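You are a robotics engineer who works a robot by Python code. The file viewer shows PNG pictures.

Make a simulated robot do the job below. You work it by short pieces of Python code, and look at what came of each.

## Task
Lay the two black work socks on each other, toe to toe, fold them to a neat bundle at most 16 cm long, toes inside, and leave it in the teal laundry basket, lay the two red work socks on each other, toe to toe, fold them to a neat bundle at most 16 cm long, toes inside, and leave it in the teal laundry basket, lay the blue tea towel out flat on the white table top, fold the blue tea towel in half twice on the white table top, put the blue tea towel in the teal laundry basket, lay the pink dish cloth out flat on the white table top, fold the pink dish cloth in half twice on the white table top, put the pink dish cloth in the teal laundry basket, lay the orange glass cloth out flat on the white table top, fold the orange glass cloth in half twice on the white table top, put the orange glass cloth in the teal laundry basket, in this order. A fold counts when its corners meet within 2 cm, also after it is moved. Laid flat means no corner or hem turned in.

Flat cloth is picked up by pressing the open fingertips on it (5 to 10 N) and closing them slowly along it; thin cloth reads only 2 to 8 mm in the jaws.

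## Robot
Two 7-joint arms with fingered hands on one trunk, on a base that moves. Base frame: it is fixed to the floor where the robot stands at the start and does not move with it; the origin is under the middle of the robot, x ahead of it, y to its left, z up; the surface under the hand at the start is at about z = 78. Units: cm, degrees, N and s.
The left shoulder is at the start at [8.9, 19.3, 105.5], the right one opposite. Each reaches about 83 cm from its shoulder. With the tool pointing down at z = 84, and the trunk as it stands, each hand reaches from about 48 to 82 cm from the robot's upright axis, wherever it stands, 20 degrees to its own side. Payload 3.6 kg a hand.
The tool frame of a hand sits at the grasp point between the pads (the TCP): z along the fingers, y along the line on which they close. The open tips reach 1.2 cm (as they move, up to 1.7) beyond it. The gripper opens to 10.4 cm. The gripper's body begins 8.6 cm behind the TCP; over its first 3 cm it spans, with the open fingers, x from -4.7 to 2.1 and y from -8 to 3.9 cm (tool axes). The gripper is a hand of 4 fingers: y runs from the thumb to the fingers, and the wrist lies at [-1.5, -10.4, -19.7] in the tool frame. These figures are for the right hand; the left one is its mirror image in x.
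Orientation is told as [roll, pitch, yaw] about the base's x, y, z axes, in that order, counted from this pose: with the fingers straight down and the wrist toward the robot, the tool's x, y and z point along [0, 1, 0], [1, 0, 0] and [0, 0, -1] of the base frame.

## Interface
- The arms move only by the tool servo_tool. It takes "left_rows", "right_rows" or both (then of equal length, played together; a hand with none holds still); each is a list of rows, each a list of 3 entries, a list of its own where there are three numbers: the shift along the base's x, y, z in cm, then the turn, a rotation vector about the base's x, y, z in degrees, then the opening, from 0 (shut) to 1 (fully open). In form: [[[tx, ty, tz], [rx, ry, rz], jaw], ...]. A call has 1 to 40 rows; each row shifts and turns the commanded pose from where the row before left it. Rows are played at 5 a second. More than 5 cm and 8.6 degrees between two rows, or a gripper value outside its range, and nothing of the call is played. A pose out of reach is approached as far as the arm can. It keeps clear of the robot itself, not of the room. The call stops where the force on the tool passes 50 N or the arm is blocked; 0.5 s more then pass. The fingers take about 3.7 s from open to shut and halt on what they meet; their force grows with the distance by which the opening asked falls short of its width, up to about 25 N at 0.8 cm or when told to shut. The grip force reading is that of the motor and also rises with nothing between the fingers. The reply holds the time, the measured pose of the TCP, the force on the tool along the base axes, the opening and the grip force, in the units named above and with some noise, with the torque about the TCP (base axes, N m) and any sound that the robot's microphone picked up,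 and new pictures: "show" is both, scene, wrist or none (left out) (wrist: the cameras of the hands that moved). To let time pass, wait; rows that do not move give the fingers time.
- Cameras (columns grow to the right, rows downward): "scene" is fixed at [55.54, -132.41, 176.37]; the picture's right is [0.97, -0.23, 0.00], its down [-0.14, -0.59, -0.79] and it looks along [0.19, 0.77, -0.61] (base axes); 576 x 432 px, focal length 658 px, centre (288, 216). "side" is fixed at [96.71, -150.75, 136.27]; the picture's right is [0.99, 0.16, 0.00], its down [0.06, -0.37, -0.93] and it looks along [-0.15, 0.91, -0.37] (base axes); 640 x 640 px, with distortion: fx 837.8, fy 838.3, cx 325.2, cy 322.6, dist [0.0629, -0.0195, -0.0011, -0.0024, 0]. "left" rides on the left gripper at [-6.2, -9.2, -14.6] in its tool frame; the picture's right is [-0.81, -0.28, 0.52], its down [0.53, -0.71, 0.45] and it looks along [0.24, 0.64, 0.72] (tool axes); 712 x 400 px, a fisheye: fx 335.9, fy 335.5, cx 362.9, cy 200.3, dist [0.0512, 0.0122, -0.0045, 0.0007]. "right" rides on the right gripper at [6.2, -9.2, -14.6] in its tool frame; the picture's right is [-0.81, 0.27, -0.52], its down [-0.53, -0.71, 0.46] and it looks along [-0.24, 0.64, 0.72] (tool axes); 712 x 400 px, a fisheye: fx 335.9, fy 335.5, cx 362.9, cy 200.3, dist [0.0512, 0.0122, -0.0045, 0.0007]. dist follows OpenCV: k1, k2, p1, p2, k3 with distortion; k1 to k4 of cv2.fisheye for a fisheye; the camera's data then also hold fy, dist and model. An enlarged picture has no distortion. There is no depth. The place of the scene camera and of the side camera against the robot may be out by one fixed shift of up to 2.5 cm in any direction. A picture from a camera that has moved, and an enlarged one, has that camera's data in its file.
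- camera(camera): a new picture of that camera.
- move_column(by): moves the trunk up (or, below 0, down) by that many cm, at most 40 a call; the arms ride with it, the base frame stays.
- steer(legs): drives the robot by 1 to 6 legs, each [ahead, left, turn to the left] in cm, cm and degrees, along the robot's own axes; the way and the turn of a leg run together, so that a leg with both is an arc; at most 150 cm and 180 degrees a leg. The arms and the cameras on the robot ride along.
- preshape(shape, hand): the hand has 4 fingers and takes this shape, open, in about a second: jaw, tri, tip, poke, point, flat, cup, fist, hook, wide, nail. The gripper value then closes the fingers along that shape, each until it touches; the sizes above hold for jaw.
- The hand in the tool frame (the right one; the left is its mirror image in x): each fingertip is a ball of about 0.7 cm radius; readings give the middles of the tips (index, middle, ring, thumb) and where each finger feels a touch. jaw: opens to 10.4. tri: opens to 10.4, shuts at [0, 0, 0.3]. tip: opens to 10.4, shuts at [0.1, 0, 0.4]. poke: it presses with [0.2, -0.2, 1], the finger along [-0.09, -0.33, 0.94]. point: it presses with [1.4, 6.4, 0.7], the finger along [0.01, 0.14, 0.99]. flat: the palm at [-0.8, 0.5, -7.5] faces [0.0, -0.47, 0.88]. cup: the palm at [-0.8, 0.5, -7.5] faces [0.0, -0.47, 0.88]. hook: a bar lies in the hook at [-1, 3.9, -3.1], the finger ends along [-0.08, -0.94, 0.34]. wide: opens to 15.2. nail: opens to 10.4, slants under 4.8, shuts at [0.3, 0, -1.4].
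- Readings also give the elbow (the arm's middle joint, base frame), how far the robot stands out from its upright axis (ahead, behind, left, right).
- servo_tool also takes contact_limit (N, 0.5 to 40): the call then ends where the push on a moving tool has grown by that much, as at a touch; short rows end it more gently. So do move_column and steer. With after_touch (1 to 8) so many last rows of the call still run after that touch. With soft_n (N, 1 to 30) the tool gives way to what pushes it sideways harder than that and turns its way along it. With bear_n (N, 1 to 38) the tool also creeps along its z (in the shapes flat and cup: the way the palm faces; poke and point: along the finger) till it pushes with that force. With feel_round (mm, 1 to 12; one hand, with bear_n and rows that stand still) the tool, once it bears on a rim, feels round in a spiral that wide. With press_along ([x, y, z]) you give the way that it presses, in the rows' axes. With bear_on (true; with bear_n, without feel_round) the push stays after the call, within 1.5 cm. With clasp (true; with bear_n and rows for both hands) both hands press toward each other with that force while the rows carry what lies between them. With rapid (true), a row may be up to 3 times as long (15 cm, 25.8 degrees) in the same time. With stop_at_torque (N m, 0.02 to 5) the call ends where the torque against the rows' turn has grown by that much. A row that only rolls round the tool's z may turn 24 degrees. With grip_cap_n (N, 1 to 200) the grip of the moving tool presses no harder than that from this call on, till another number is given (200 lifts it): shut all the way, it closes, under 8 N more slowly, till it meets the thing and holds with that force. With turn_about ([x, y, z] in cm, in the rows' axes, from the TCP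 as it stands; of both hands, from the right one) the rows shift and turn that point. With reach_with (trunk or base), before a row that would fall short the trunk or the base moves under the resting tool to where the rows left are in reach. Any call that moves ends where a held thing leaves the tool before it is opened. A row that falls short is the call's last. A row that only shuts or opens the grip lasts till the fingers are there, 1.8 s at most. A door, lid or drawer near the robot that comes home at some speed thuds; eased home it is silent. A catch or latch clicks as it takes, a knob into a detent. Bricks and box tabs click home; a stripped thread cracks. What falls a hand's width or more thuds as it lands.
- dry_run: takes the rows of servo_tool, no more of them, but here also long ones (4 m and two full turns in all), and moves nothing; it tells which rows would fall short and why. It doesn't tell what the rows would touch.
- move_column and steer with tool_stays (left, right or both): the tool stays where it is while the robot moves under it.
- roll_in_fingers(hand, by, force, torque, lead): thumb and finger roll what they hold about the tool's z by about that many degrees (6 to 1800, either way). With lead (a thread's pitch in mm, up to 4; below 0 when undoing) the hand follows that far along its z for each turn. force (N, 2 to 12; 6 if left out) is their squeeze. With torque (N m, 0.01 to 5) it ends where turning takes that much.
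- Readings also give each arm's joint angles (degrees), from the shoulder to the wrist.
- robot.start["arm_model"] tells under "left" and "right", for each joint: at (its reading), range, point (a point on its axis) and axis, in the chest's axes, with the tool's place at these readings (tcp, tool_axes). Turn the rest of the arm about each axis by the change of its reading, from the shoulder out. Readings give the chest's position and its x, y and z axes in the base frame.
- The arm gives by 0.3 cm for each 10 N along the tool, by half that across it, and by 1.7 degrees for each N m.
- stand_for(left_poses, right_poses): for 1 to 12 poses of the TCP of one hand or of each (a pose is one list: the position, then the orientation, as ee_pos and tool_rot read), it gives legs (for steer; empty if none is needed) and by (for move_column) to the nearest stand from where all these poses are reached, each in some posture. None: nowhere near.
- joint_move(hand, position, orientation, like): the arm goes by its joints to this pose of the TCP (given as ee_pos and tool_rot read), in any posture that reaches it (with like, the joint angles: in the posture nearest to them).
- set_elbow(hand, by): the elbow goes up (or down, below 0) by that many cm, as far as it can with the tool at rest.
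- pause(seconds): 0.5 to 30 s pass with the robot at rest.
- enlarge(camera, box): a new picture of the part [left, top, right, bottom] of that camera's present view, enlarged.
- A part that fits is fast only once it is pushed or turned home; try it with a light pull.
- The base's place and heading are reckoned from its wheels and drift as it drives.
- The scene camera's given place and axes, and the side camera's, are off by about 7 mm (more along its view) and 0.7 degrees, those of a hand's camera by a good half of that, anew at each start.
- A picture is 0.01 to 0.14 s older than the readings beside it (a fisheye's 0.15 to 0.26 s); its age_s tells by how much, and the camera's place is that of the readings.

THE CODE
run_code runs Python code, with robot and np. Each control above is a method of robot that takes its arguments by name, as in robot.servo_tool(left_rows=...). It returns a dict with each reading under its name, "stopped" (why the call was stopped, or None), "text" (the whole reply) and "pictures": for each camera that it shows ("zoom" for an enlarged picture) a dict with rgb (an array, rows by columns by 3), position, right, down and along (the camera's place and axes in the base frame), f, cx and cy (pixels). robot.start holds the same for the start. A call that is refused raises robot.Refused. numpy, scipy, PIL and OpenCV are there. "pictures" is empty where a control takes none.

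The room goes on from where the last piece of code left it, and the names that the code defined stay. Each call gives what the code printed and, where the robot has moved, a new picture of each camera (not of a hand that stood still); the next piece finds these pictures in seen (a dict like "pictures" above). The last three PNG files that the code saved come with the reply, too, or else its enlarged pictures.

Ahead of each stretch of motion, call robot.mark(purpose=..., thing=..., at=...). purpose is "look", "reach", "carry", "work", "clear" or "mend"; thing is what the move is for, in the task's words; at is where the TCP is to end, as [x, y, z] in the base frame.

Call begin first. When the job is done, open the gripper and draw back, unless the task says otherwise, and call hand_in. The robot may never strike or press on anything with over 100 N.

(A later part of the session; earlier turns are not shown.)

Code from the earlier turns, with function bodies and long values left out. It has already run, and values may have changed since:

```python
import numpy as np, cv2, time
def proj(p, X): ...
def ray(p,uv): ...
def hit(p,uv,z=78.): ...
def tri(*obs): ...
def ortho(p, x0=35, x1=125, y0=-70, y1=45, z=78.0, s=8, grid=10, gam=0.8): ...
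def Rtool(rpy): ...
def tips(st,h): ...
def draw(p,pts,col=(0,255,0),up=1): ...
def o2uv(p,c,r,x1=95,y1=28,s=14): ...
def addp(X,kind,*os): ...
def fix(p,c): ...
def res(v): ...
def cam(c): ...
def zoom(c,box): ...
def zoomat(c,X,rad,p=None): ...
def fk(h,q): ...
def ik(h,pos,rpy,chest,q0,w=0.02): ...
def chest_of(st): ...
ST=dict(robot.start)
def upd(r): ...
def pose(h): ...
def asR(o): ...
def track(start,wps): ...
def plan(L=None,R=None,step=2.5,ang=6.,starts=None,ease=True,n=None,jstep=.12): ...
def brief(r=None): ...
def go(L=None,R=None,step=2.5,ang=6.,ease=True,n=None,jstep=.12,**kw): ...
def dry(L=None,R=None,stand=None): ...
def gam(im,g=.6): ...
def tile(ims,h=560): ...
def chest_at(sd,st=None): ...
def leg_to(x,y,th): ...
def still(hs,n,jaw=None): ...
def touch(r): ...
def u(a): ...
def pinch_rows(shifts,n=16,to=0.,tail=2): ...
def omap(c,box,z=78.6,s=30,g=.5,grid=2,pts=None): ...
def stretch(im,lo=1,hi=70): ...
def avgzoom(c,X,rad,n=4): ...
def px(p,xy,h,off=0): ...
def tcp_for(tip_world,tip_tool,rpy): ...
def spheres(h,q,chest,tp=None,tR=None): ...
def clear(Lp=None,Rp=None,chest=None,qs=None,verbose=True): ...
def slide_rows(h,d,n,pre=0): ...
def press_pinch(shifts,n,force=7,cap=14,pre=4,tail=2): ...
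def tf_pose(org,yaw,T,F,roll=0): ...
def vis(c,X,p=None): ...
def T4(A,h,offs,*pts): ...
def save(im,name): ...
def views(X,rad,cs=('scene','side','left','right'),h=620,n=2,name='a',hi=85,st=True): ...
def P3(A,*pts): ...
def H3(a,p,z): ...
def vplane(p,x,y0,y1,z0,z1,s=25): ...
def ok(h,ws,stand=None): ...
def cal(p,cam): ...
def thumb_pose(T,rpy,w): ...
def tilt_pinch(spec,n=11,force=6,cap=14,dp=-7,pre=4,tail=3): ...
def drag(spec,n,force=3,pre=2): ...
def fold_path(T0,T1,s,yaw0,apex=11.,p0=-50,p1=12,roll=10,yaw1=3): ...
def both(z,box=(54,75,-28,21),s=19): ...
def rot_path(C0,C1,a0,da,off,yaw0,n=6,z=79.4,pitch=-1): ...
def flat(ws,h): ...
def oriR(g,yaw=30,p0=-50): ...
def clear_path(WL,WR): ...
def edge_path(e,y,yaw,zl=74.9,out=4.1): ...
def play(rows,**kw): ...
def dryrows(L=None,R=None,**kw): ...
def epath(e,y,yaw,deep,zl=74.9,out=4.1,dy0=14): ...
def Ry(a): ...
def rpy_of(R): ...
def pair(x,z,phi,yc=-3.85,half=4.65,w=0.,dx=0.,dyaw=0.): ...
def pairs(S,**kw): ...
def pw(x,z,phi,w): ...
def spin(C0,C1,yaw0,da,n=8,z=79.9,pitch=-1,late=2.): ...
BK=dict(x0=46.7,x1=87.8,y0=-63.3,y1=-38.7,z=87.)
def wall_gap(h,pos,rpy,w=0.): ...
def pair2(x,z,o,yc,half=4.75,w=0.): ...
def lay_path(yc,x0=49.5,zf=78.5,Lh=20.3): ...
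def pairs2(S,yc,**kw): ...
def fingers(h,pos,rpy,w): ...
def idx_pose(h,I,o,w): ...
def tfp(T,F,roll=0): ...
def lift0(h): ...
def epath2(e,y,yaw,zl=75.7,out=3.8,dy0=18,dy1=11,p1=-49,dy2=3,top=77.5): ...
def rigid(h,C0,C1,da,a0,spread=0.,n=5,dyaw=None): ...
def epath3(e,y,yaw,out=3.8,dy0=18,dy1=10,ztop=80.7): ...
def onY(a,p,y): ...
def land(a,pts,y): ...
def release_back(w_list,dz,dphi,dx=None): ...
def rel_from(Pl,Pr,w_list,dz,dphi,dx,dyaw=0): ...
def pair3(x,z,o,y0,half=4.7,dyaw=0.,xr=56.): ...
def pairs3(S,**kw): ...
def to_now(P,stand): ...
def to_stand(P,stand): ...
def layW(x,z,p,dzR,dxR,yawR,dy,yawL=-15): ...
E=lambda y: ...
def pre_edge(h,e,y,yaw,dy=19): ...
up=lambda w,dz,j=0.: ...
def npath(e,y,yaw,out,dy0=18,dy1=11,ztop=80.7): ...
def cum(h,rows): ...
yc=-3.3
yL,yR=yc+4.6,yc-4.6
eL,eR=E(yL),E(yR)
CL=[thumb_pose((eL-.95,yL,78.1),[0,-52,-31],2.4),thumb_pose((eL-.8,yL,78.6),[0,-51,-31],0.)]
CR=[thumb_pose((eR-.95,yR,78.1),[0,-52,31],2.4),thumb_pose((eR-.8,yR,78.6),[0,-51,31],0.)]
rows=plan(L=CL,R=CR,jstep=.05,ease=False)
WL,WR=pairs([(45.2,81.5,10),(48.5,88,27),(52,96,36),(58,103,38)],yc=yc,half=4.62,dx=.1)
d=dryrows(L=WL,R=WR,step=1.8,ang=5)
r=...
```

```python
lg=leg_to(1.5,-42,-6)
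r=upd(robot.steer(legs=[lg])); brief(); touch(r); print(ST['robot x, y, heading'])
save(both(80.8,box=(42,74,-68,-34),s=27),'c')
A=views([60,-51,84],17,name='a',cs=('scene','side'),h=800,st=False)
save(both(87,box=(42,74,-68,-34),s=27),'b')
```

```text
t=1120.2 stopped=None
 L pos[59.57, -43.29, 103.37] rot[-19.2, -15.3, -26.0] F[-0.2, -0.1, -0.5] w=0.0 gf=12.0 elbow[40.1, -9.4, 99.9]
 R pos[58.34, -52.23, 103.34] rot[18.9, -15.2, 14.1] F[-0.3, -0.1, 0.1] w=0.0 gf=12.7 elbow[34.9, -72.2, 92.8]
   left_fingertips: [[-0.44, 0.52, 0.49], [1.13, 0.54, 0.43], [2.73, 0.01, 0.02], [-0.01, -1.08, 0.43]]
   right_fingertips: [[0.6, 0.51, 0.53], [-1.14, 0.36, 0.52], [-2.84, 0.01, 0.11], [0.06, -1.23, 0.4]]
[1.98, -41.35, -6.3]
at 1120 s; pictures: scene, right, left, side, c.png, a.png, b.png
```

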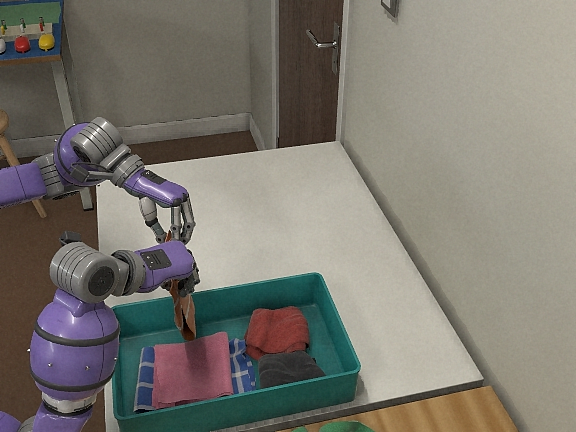

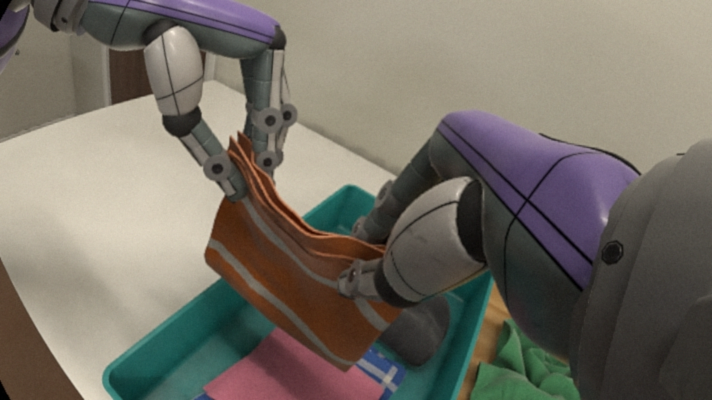

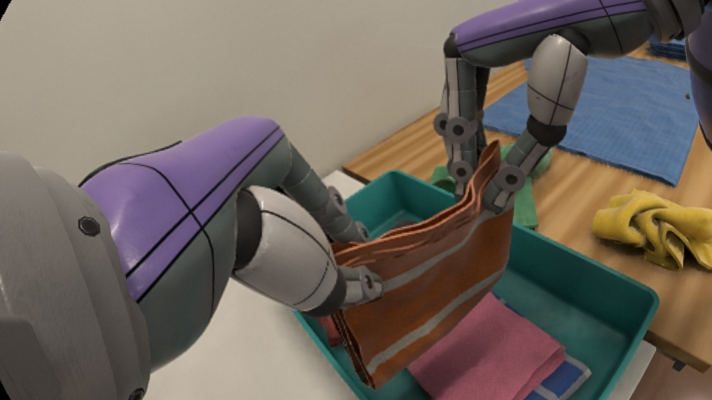

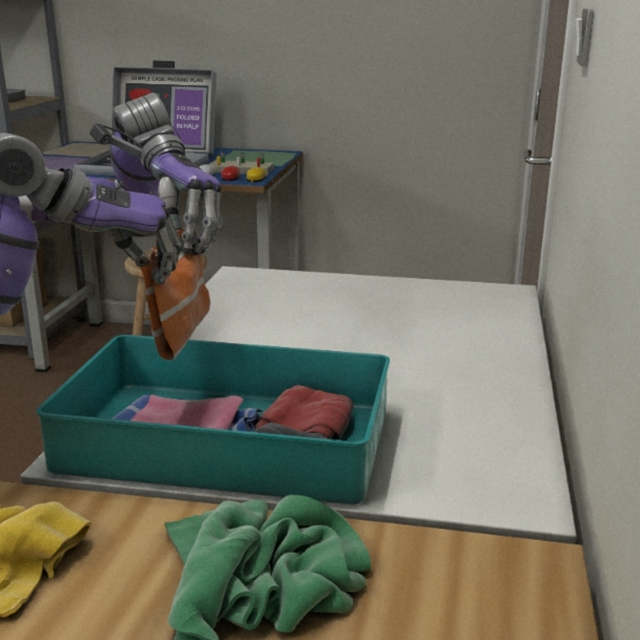

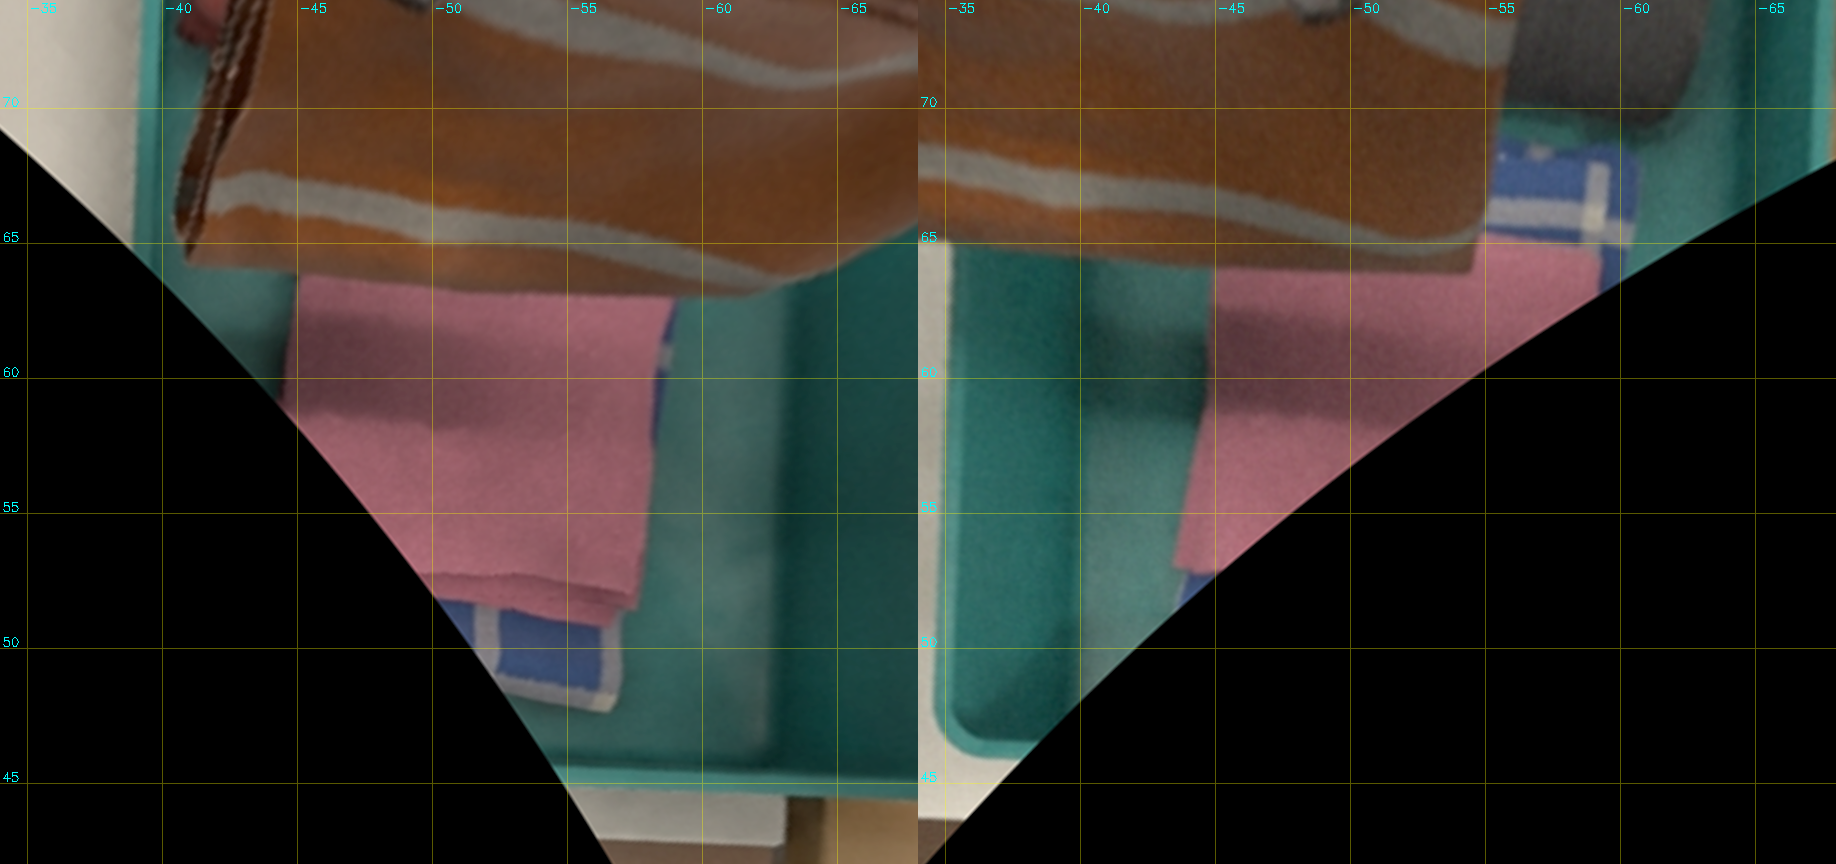

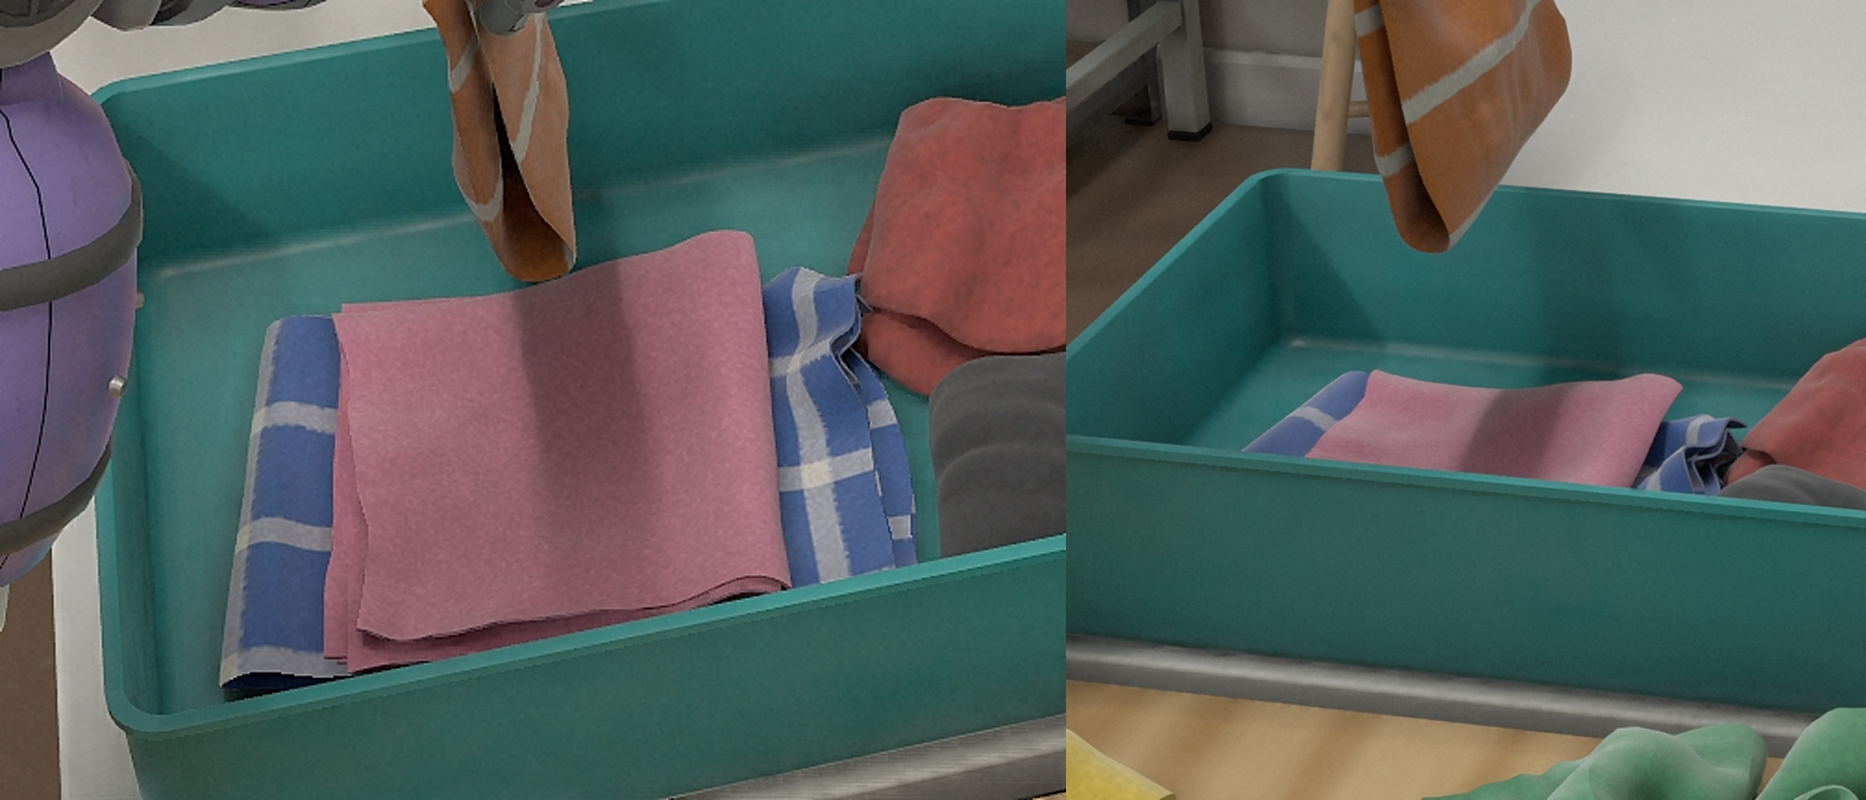

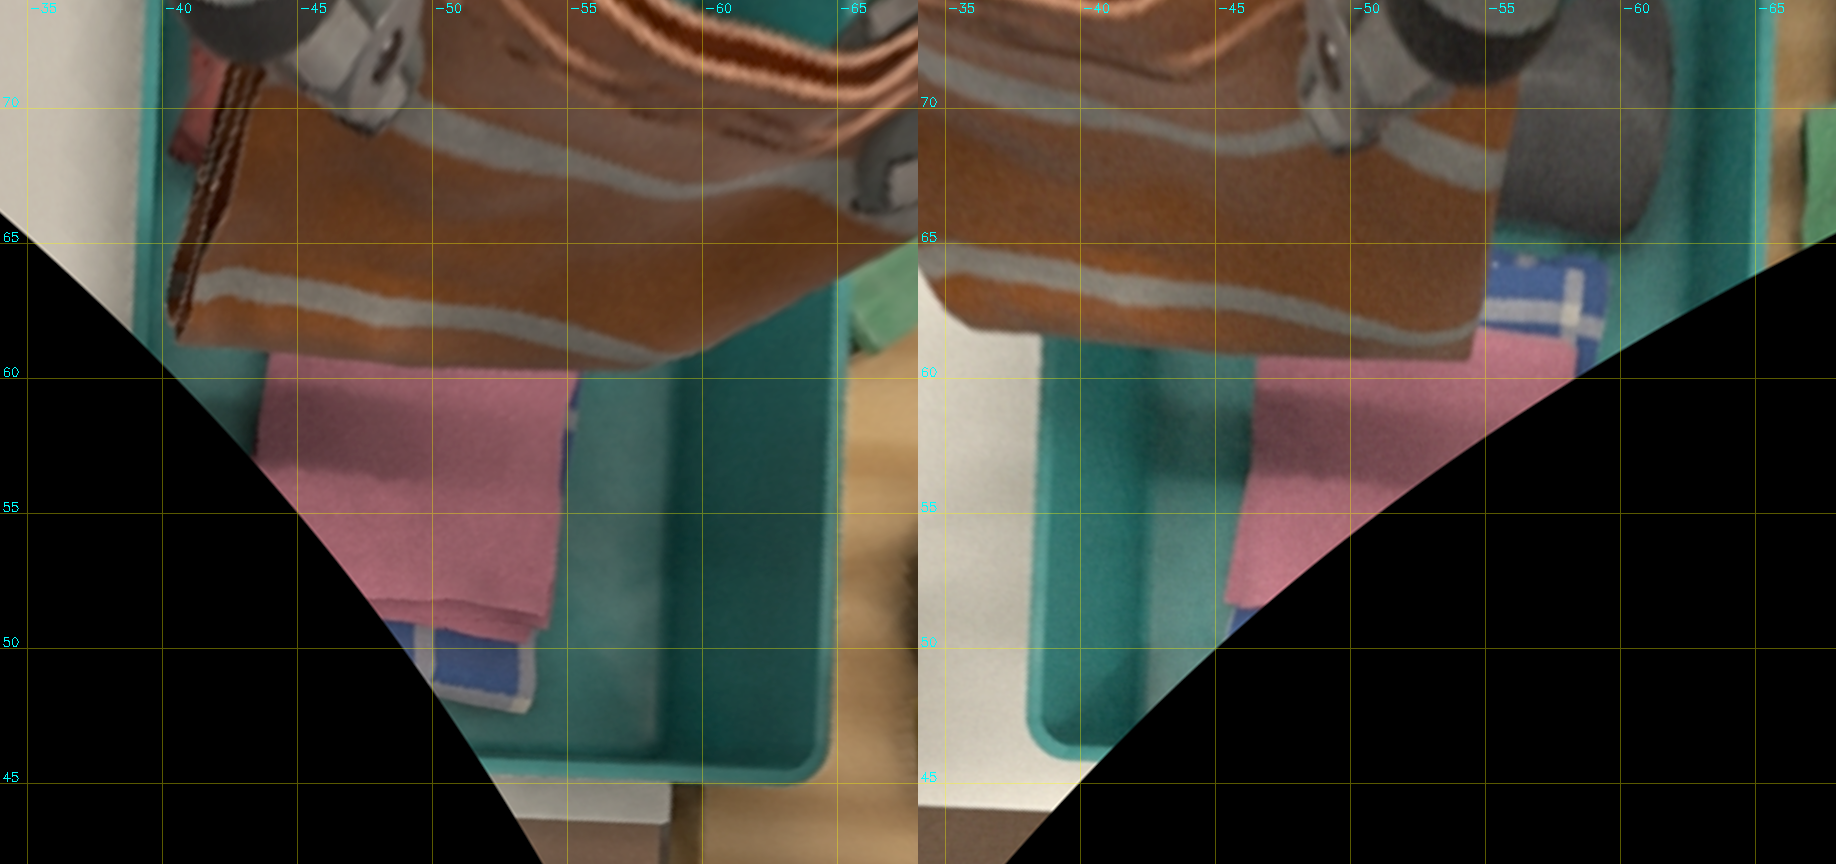

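```python
print('spine R',P3(A,(540,280),(1430,252)))
print('pink far-left hump',P3(A,(735,231),(1655,374)),'pink near-left',P3(A,(333,313),(1370,372)))
print(BK); BK.update(x0=46.1,y0=-64.3,y1=-39.1)
S=[(62.5,100,[16,-14,20]),(64.6,94.2,[13,-13,20]),(63.2,91.6,[11,-14,20]),(60.2,88.2,[10,-15,20]),(57.6,85.3,[9,-17,20]),(56,83.8,[9,-18,20]),(54.8,83.3,[9,-18,20])]
WL,WR=pairs3(S,y0=-51.0,dyaw=-6.5,half=4.6)
print(dryrows(L=WL,R=WR,step=1.4,ang=4)); clear_path(WL,WR)
for a,b in zip(WL,WR): print(wall_gap('left',a[0],a[1]),wall_gap('right',b[0],b[1]),fingers('right',b[0],b[1],0.)[[0,2,3]].tolist())
RL,RR=rel_from(WL[-1],WR[-1],[1.5,3,4.2],[.3,1.1,2.4],[4,11,18],[0,.1,.3],-6.5)
clear_path(RL,RR)
for a,b in zip(RL,RR): print(wall_gap('left',a[0],a[1],a[2]*10.45),wall_gap('right',b[0],b[1],b[2]*10.45),fingers('right',b[0],b[1],b[2]*10.45)[[0,2,3]].tolist())
```

```text
spine R (array([ 59.94, -53.83,  90.82]), [0.03, 0.03])
pink far-left hump (array([ 66.83, -45.67,  82.12]), [0.25, 0.25]) pink near-left (array([ 53.19, -44.17,  80.27]), [0.21, 0.21])
{'x0': 46.4, 'x1': 87.8, 'y0': -63.3, 'y1': -38.7, 'z': 87.0}
N=22 every row is in reach
(4.5, 'fingers', 'fingers') (3.1, 'fingers', 'fingers') (2.7, 'fingers', 'fingers') (3.6, 'fingers', 'fingers') (3.3, 'fingers', 'fingers') (3.3, 'fingers', 'fingers') (3.2, 'fingers', 'fingers') 
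(13.4, 'ringtip', 'y1') (13.2, 'ringtip', 'y0') [[63.2, -55.4, 100.4], [64.2, -58.6, 99.9], [61.9, -56.3, 100.0]]
(8.8, 'ringtip', 'y1') (8.1, 'ringtip', 'y0') [[65.3, -55.6, 94.5], [66.2, -58.8, 94.2], [64.0, -56.5, 94.2]]
(7.0, 'ringtip', 'y1') (6.4, 'ringtip', 'y0') [[63.9, -55.5, 91.9], [64.8, -58.7, 91.7], [62.6, -56.4, 91.6]]
(5.2, 'ringtip', 'y1') (5.1, 'ringtip', 'y0') [[60.9, -55.1, 88.6], [61.8, -58.4, 88.4], [59.6, -56.1, 88.2]]
(3.4, 'thumbbase', 'y1') (4.9, 'ringpip', 'y0') [[58.3, -54.8, 85.7], [59.2, -58.1, 85.6], [57.0, -55.8, 85.3]]
(2.4, 'thumbbase', 'y1') (2.8, 'thumbbase', 'x0') [[56.7, -54.7, 84.2], [57.6, -57.9, 84.1], [55.4, -55.6, 83.8]]
(2.2, 'thumbbase', 'y1') (1.5, 'thumbbase', 'x0') [[55.5, -54.5, 83.7], [56.4, -57.8, 83.6], [54.2, -55.4, 83.3]]
(3.6, 'fingers', 'fingers') (4.9, 'fingers', 'fingers') (4.0, 'fingers', 'fingers') 
(1.8, 'thumbbase', 'y1') (0.9, 'thumbbase', 'x0') [[55.3, -54.6, 83.9], [56.2, -57.8, 83.8], [52.6, -55.8, 83.2]]
(2.3, 'thumbbase', 'y1') (1.7, 'thumbbase', 'x0') [[55.4, -54.6, 84.7], [56.2, -57.8, 84.4], [51.1, -56.2, 84.1]]
(3.3, 'thumbip', 'y1') (2.2, 'thumbip', 'x0') [[55.6, -54.6, 86.0], [56.4, -57.8, 85.6], [50.1, -56.4, 85.9]]
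at 1120 s; pictures: scene, side
```

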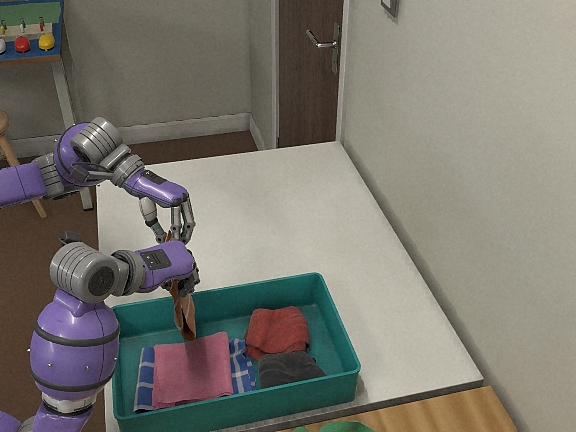

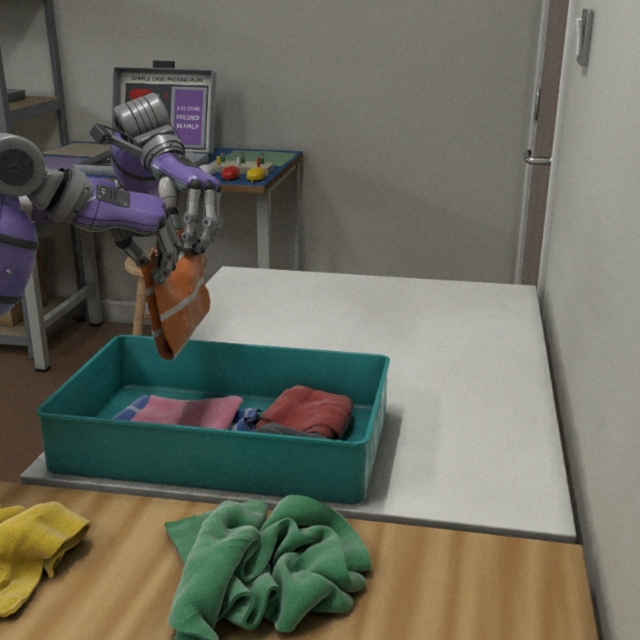

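```python
S=[(62.5,100,[16,-14,20]),(64.9,94.4,[13,-13,20]),(63.6,91.7,[11,-14,20]),(60.7,88.3,[10,-15,20]),(58.1,85.4,[9,-16,20]),(56.5,83.9,[9,-16,20]),(55.4,83.3,[9,-15,20])]
WL,WR=pairs3(S,y0=-51.0,dyaw=-6.5,half=4.6)
r=go(L=WL[:5],R=WR[:5],step=1.3,ang=4); touch(r)
A=views([60,-52,83],11,name='a',cs=('scene','side'),h=800,st=False)
B=views([58,-51,84],10,name='b',cs=('left','right'),h=900,st=False)
```

```text
t=1124.8 stopped=None
 L pos[59.14, -47.0, 85.89] rot[-8.9, -16.2, -26.3] F[0.0, -1.7, -0.3] w=0.0 gf=11.7 elbow[37.6, -10.7, 91.6]
 R pos[58.23, -55.75, 85.87] rot[9.0, -16.2, 13.6] F[-0.2, 1.0, 0.7] w=0.0 gf=12.1 elbow[25.1, -75.2, 83.0]
   left_fingertips: [[-0.44, 0.52, 0.49], [1.13, 0.54, 0.43], [2.73, 0.01, 0.02], [-0.01, -1.08, 0.43]]
   right_fingertips: [[0.54, 0.37, 0.53], [-1.14, 0.36, 0.52], [-2.84, 0.01, 0.11], [0.06, -1.23, 0.4]]
at 1125 s; pictures: scene, right, left, side, a.png, b.png
```

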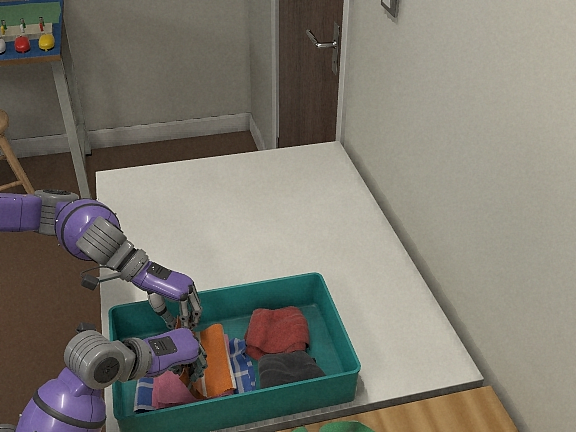

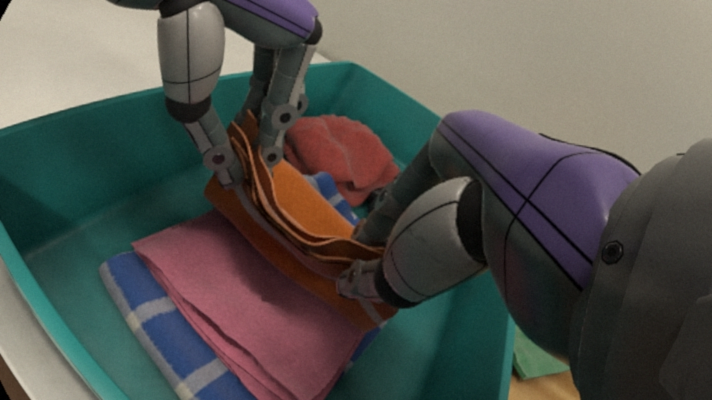

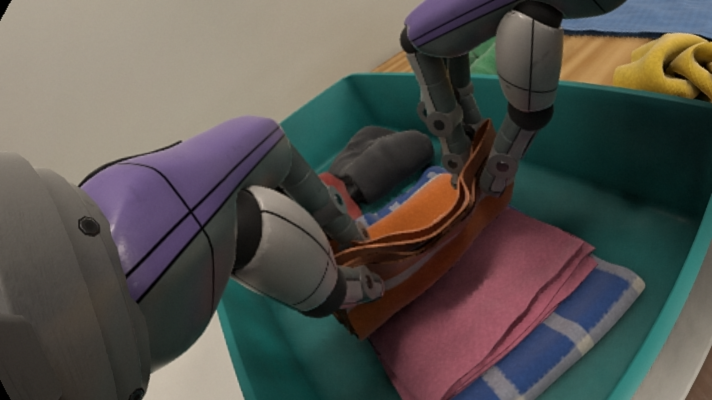

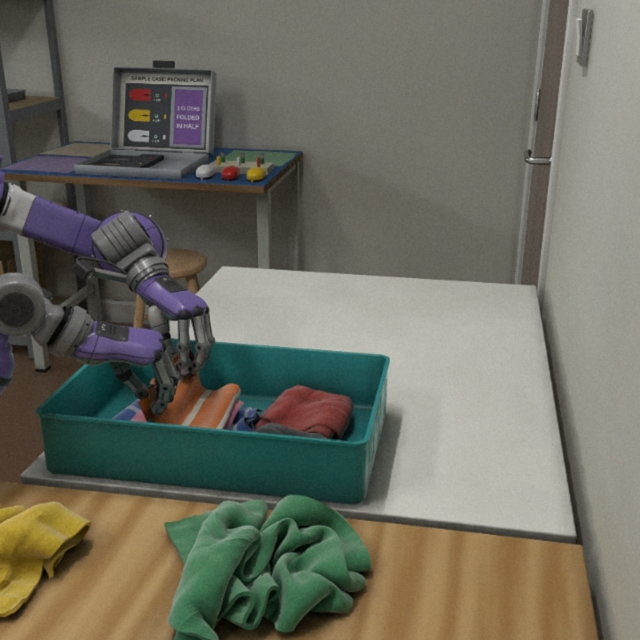

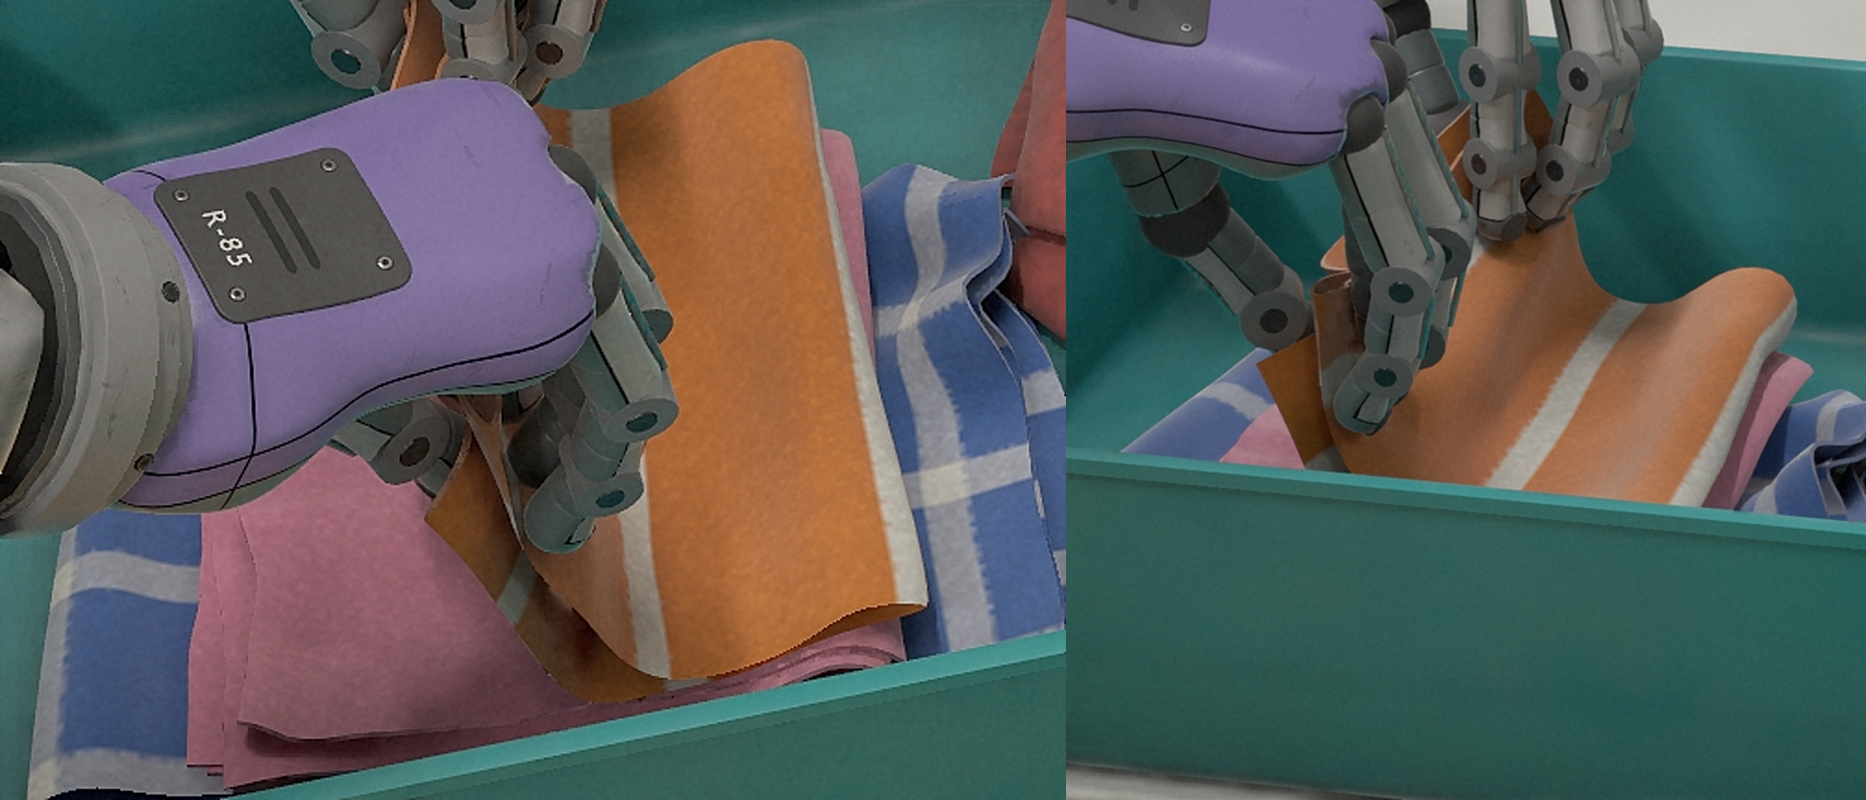

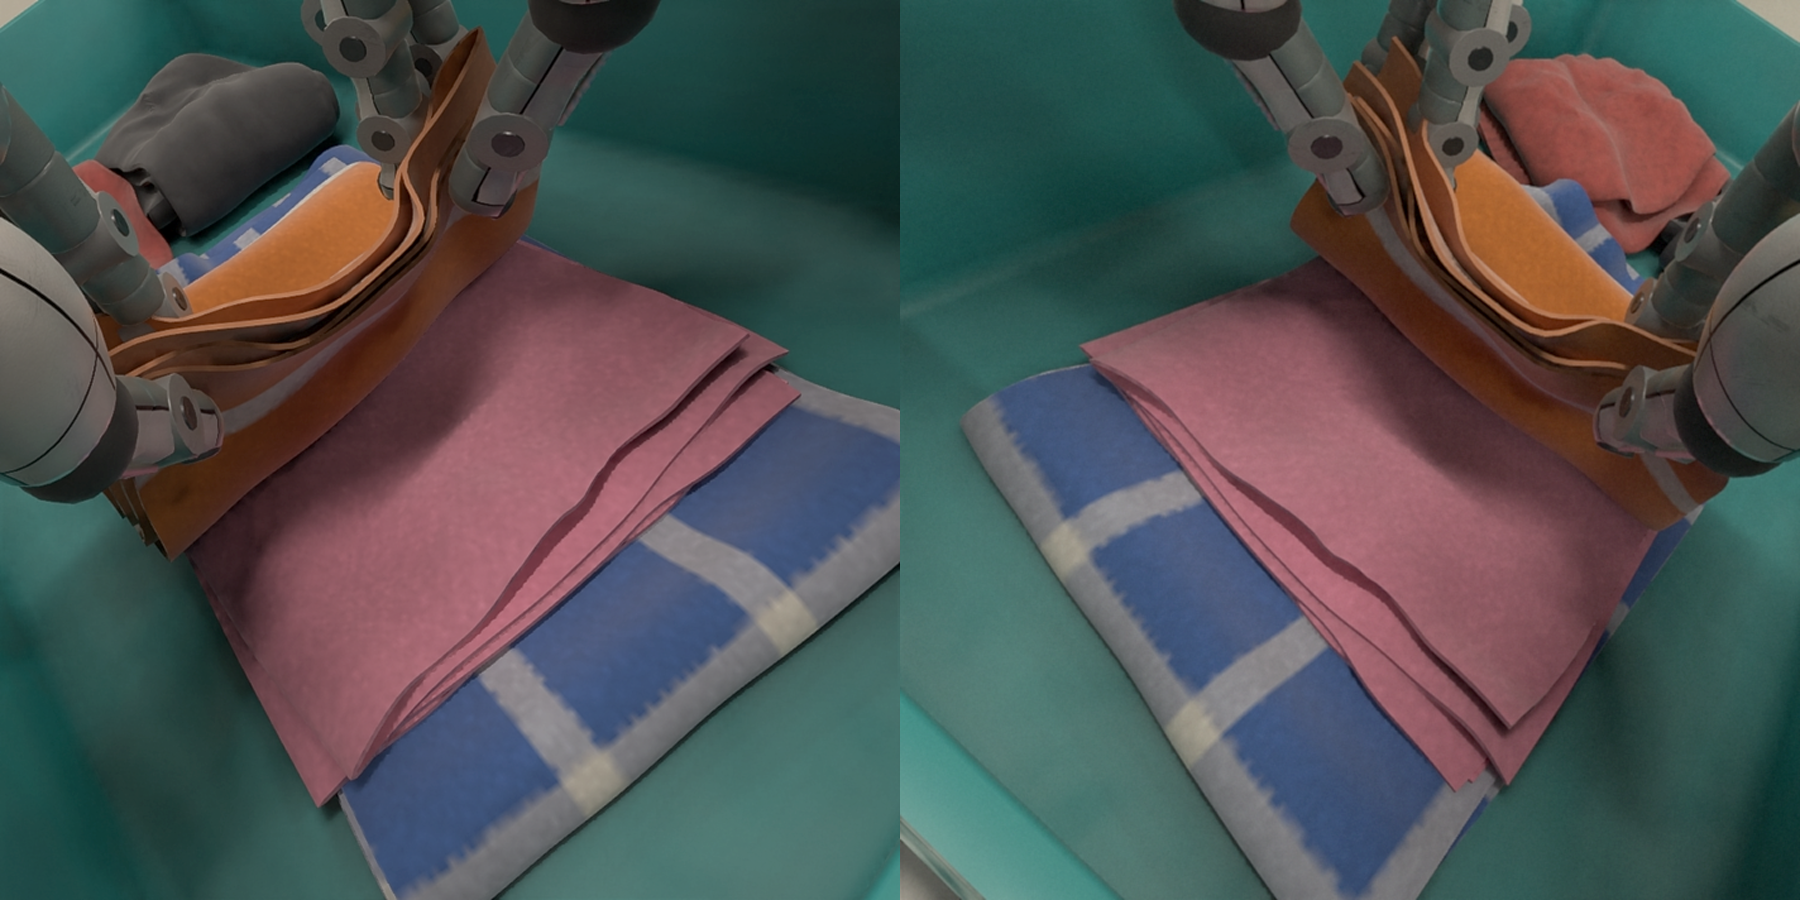

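```python
import inspect
for w in WL: print('L',np.round(w[0],2),w[1],w[2])
for w in WR: print('R',np.round(w[0],2),w[1],w[2])
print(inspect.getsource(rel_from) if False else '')
print(BK)
RL,RR=rel_from(WL[-1],WR[-1],[1.5,3,4.2],[.3,1.1,2.4],[4,11,18],[0,.1,.3],-6.5)
for w in RL: print('RL',np.round(w[0],2),np.round(w[1],1),w[2], wall_gap('left',w[0],w[1],(w[2] or 0)*10.45))
for w in RR: print('RR',np.round(w[0],2),np.round(w[1],1),w[2], wall_gap('right',w[0],w[1],(w[2] or 0)*10.45))
print(S)
```

```text
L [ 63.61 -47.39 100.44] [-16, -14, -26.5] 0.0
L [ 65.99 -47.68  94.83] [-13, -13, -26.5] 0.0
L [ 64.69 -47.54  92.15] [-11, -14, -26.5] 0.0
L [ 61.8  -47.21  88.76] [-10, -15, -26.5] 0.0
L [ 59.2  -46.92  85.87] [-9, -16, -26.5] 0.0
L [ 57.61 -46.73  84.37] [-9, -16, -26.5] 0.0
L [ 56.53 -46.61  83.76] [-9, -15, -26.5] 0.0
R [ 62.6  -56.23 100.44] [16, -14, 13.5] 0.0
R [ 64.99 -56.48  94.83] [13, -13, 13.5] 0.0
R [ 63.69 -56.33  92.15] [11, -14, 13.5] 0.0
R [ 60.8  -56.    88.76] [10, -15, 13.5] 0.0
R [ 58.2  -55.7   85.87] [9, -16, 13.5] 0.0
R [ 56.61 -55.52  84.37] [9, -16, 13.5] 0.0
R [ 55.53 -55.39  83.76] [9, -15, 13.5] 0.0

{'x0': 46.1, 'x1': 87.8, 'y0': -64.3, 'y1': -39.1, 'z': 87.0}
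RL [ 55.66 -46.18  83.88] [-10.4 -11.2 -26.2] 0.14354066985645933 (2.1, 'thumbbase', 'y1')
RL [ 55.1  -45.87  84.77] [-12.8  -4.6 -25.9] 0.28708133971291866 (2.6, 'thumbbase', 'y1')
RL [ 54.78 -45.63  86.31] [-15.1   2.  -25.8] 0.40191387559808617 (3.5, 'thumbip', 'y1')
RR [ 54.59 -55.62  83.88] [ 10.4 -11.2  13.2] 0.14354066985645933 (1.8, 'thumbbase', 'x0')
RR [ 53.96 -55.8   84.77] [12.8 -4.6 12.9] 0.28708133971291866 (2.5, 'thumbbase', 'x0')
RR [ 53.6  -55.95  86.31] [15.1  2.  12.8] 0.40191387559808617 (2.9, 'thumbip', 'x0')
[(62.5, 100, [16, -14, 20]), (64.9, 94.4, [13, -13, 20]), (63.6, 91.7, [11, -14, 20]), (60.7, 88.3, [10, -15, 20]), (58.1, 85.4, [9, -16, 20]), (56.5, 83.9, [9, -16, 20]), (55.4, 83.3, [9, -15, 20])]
at 1125 s; pictures: none, as the robot has not moved
```

```python
W2L,W2R=pairs3(S,y0=-51.0,dyaw=-6.5,half=4.5)
robot.mark(purpose='carry',thing='orange glass cloth',at=list(map(float,W2R[-1][0])))
r=go(L=W2L[5:],R=W2R[5:],step=1.0,ang=4)
brief(r)
WL,WR=W2L,W2R
```

```text
t=1126.3 stopped=None
 L pos[56.52, -46.69, 83.75] rot[-9.3, -14.7, -26.6] F[0.1, -0.7, -0.3] w=0.0 gf=11.3 elbow[36.5, -9.7, 90.6]
 R pos[55.52, -55.32, 83.78] rot[9.1, -15.1, 13.5] F[-0.1, 0.0, 0.6] w=0.0 gf=12.4 elbow[22.8, -75.6, 81.7]
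t=1126.3 stopped=None
 L pos[56.52, -46.69, 83.75] rot[-9.3, -14.7, -26.6] F[0.1, -0.7, -0.3] w=0.0 gf=11.3 elbow[36.5, -9.7, 90.6]
 R pos[55.52, -55.32, 83.78] rot[9.1, -15.1, 13.5] F[-0.1, 0.0, 0.6] w=0.0 gf=12.4 elbow[22.8, -75.6, 81.7]
at 1126 s; pictures: scene, right, left, side
```

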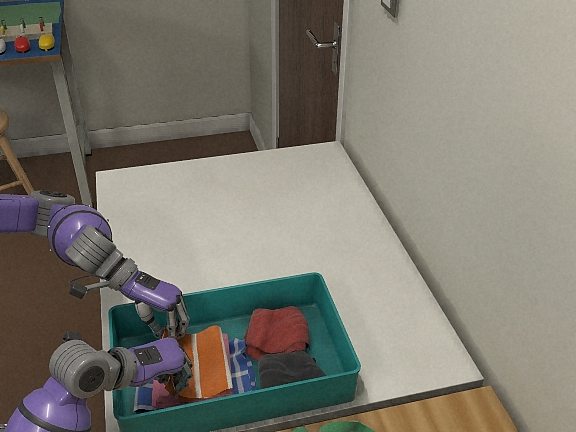

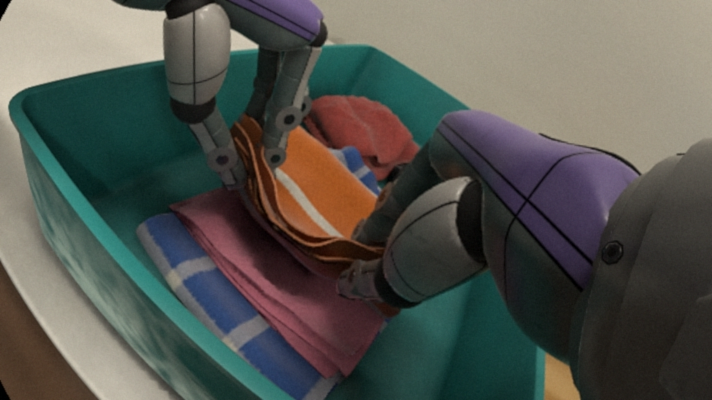

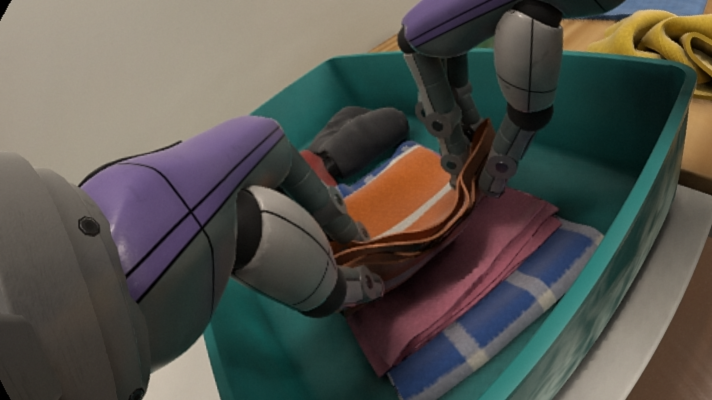

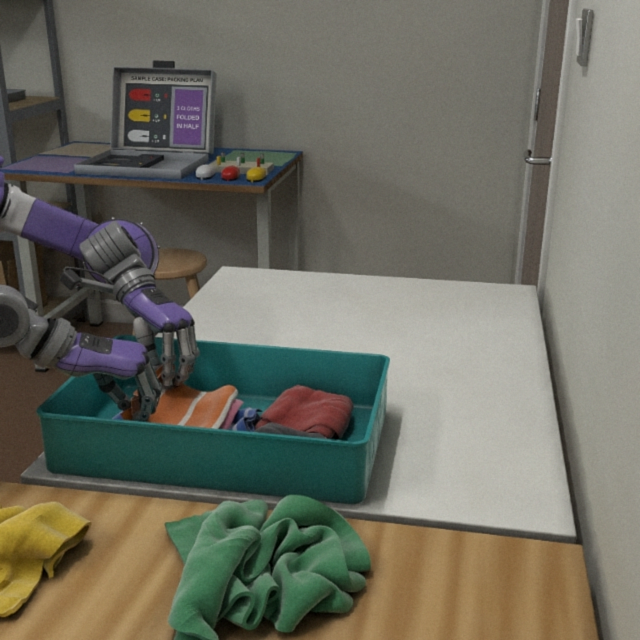

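```python
A=views([57,-51,82.5],10,['right','left','scene','side'],'v1.png') 
```

```text
Traceback (most recent call last):
  File "code446", line 1, in <module>
    A=views([57,-51,82.5],10,['right','left','scene','side'],'v1.png')
  File "code62", line 8, in views
    W=sum(i.shape[1]*h/i.shape[0] for i in ims)
  File "code62", line 8, in <genexpr>
    W=sum(i.shape[1]*h/i.shape[0] for i in ims)
          ~~~~~~~~~~~~^~~~~~~~~~~
TypeError: unsupported operand type(s) for /: 'str' and 'int'
at 1126 s; pictures: 6695_zoom.png, 6698_zoom.png, 6699_zoom.png
```

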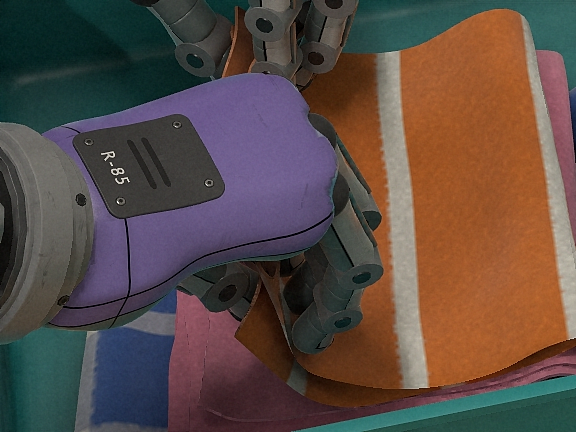

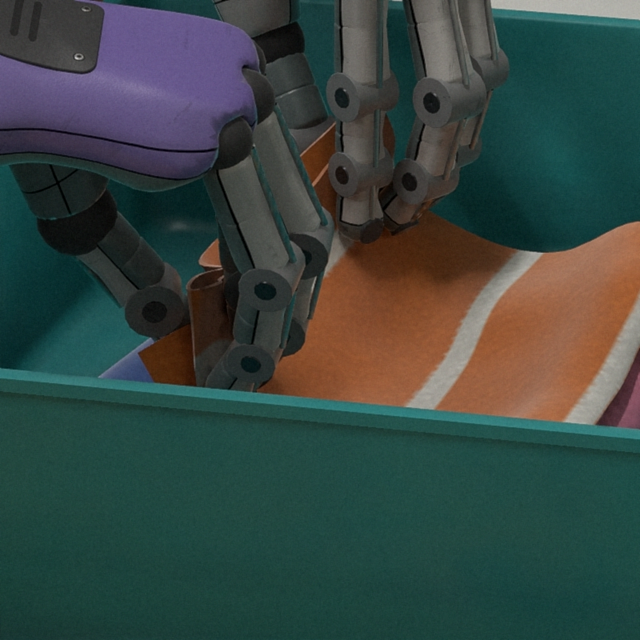

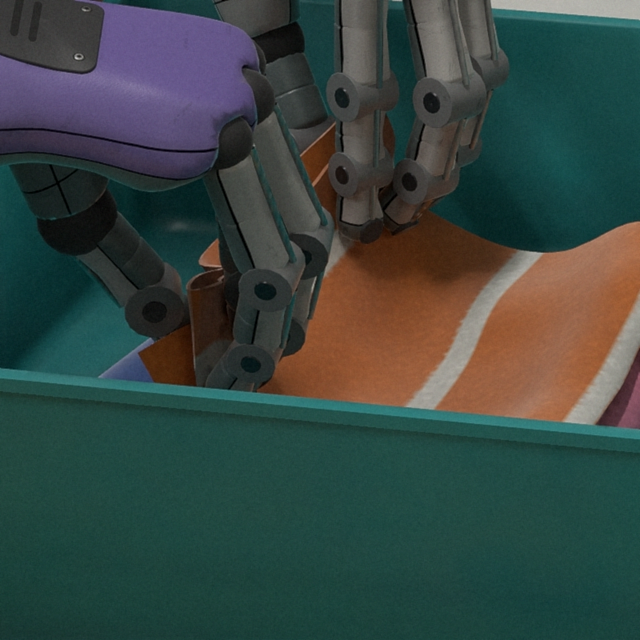

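```python
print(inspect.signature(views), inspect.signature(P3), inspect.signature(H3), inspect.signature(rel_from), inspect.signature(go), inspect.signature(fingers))
A=views([56,-51,83],9,cs=['right','left'],name='v1.png')
```

```text
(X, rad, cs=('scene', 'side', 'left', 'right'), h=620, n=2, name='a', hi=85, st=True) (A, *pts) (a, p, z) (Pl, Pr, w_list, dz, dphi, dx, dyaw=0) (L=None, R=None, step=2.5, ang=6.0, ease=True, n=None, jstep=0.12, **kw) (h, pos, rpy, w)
at 1126 s; pictures: v1.png.png
```

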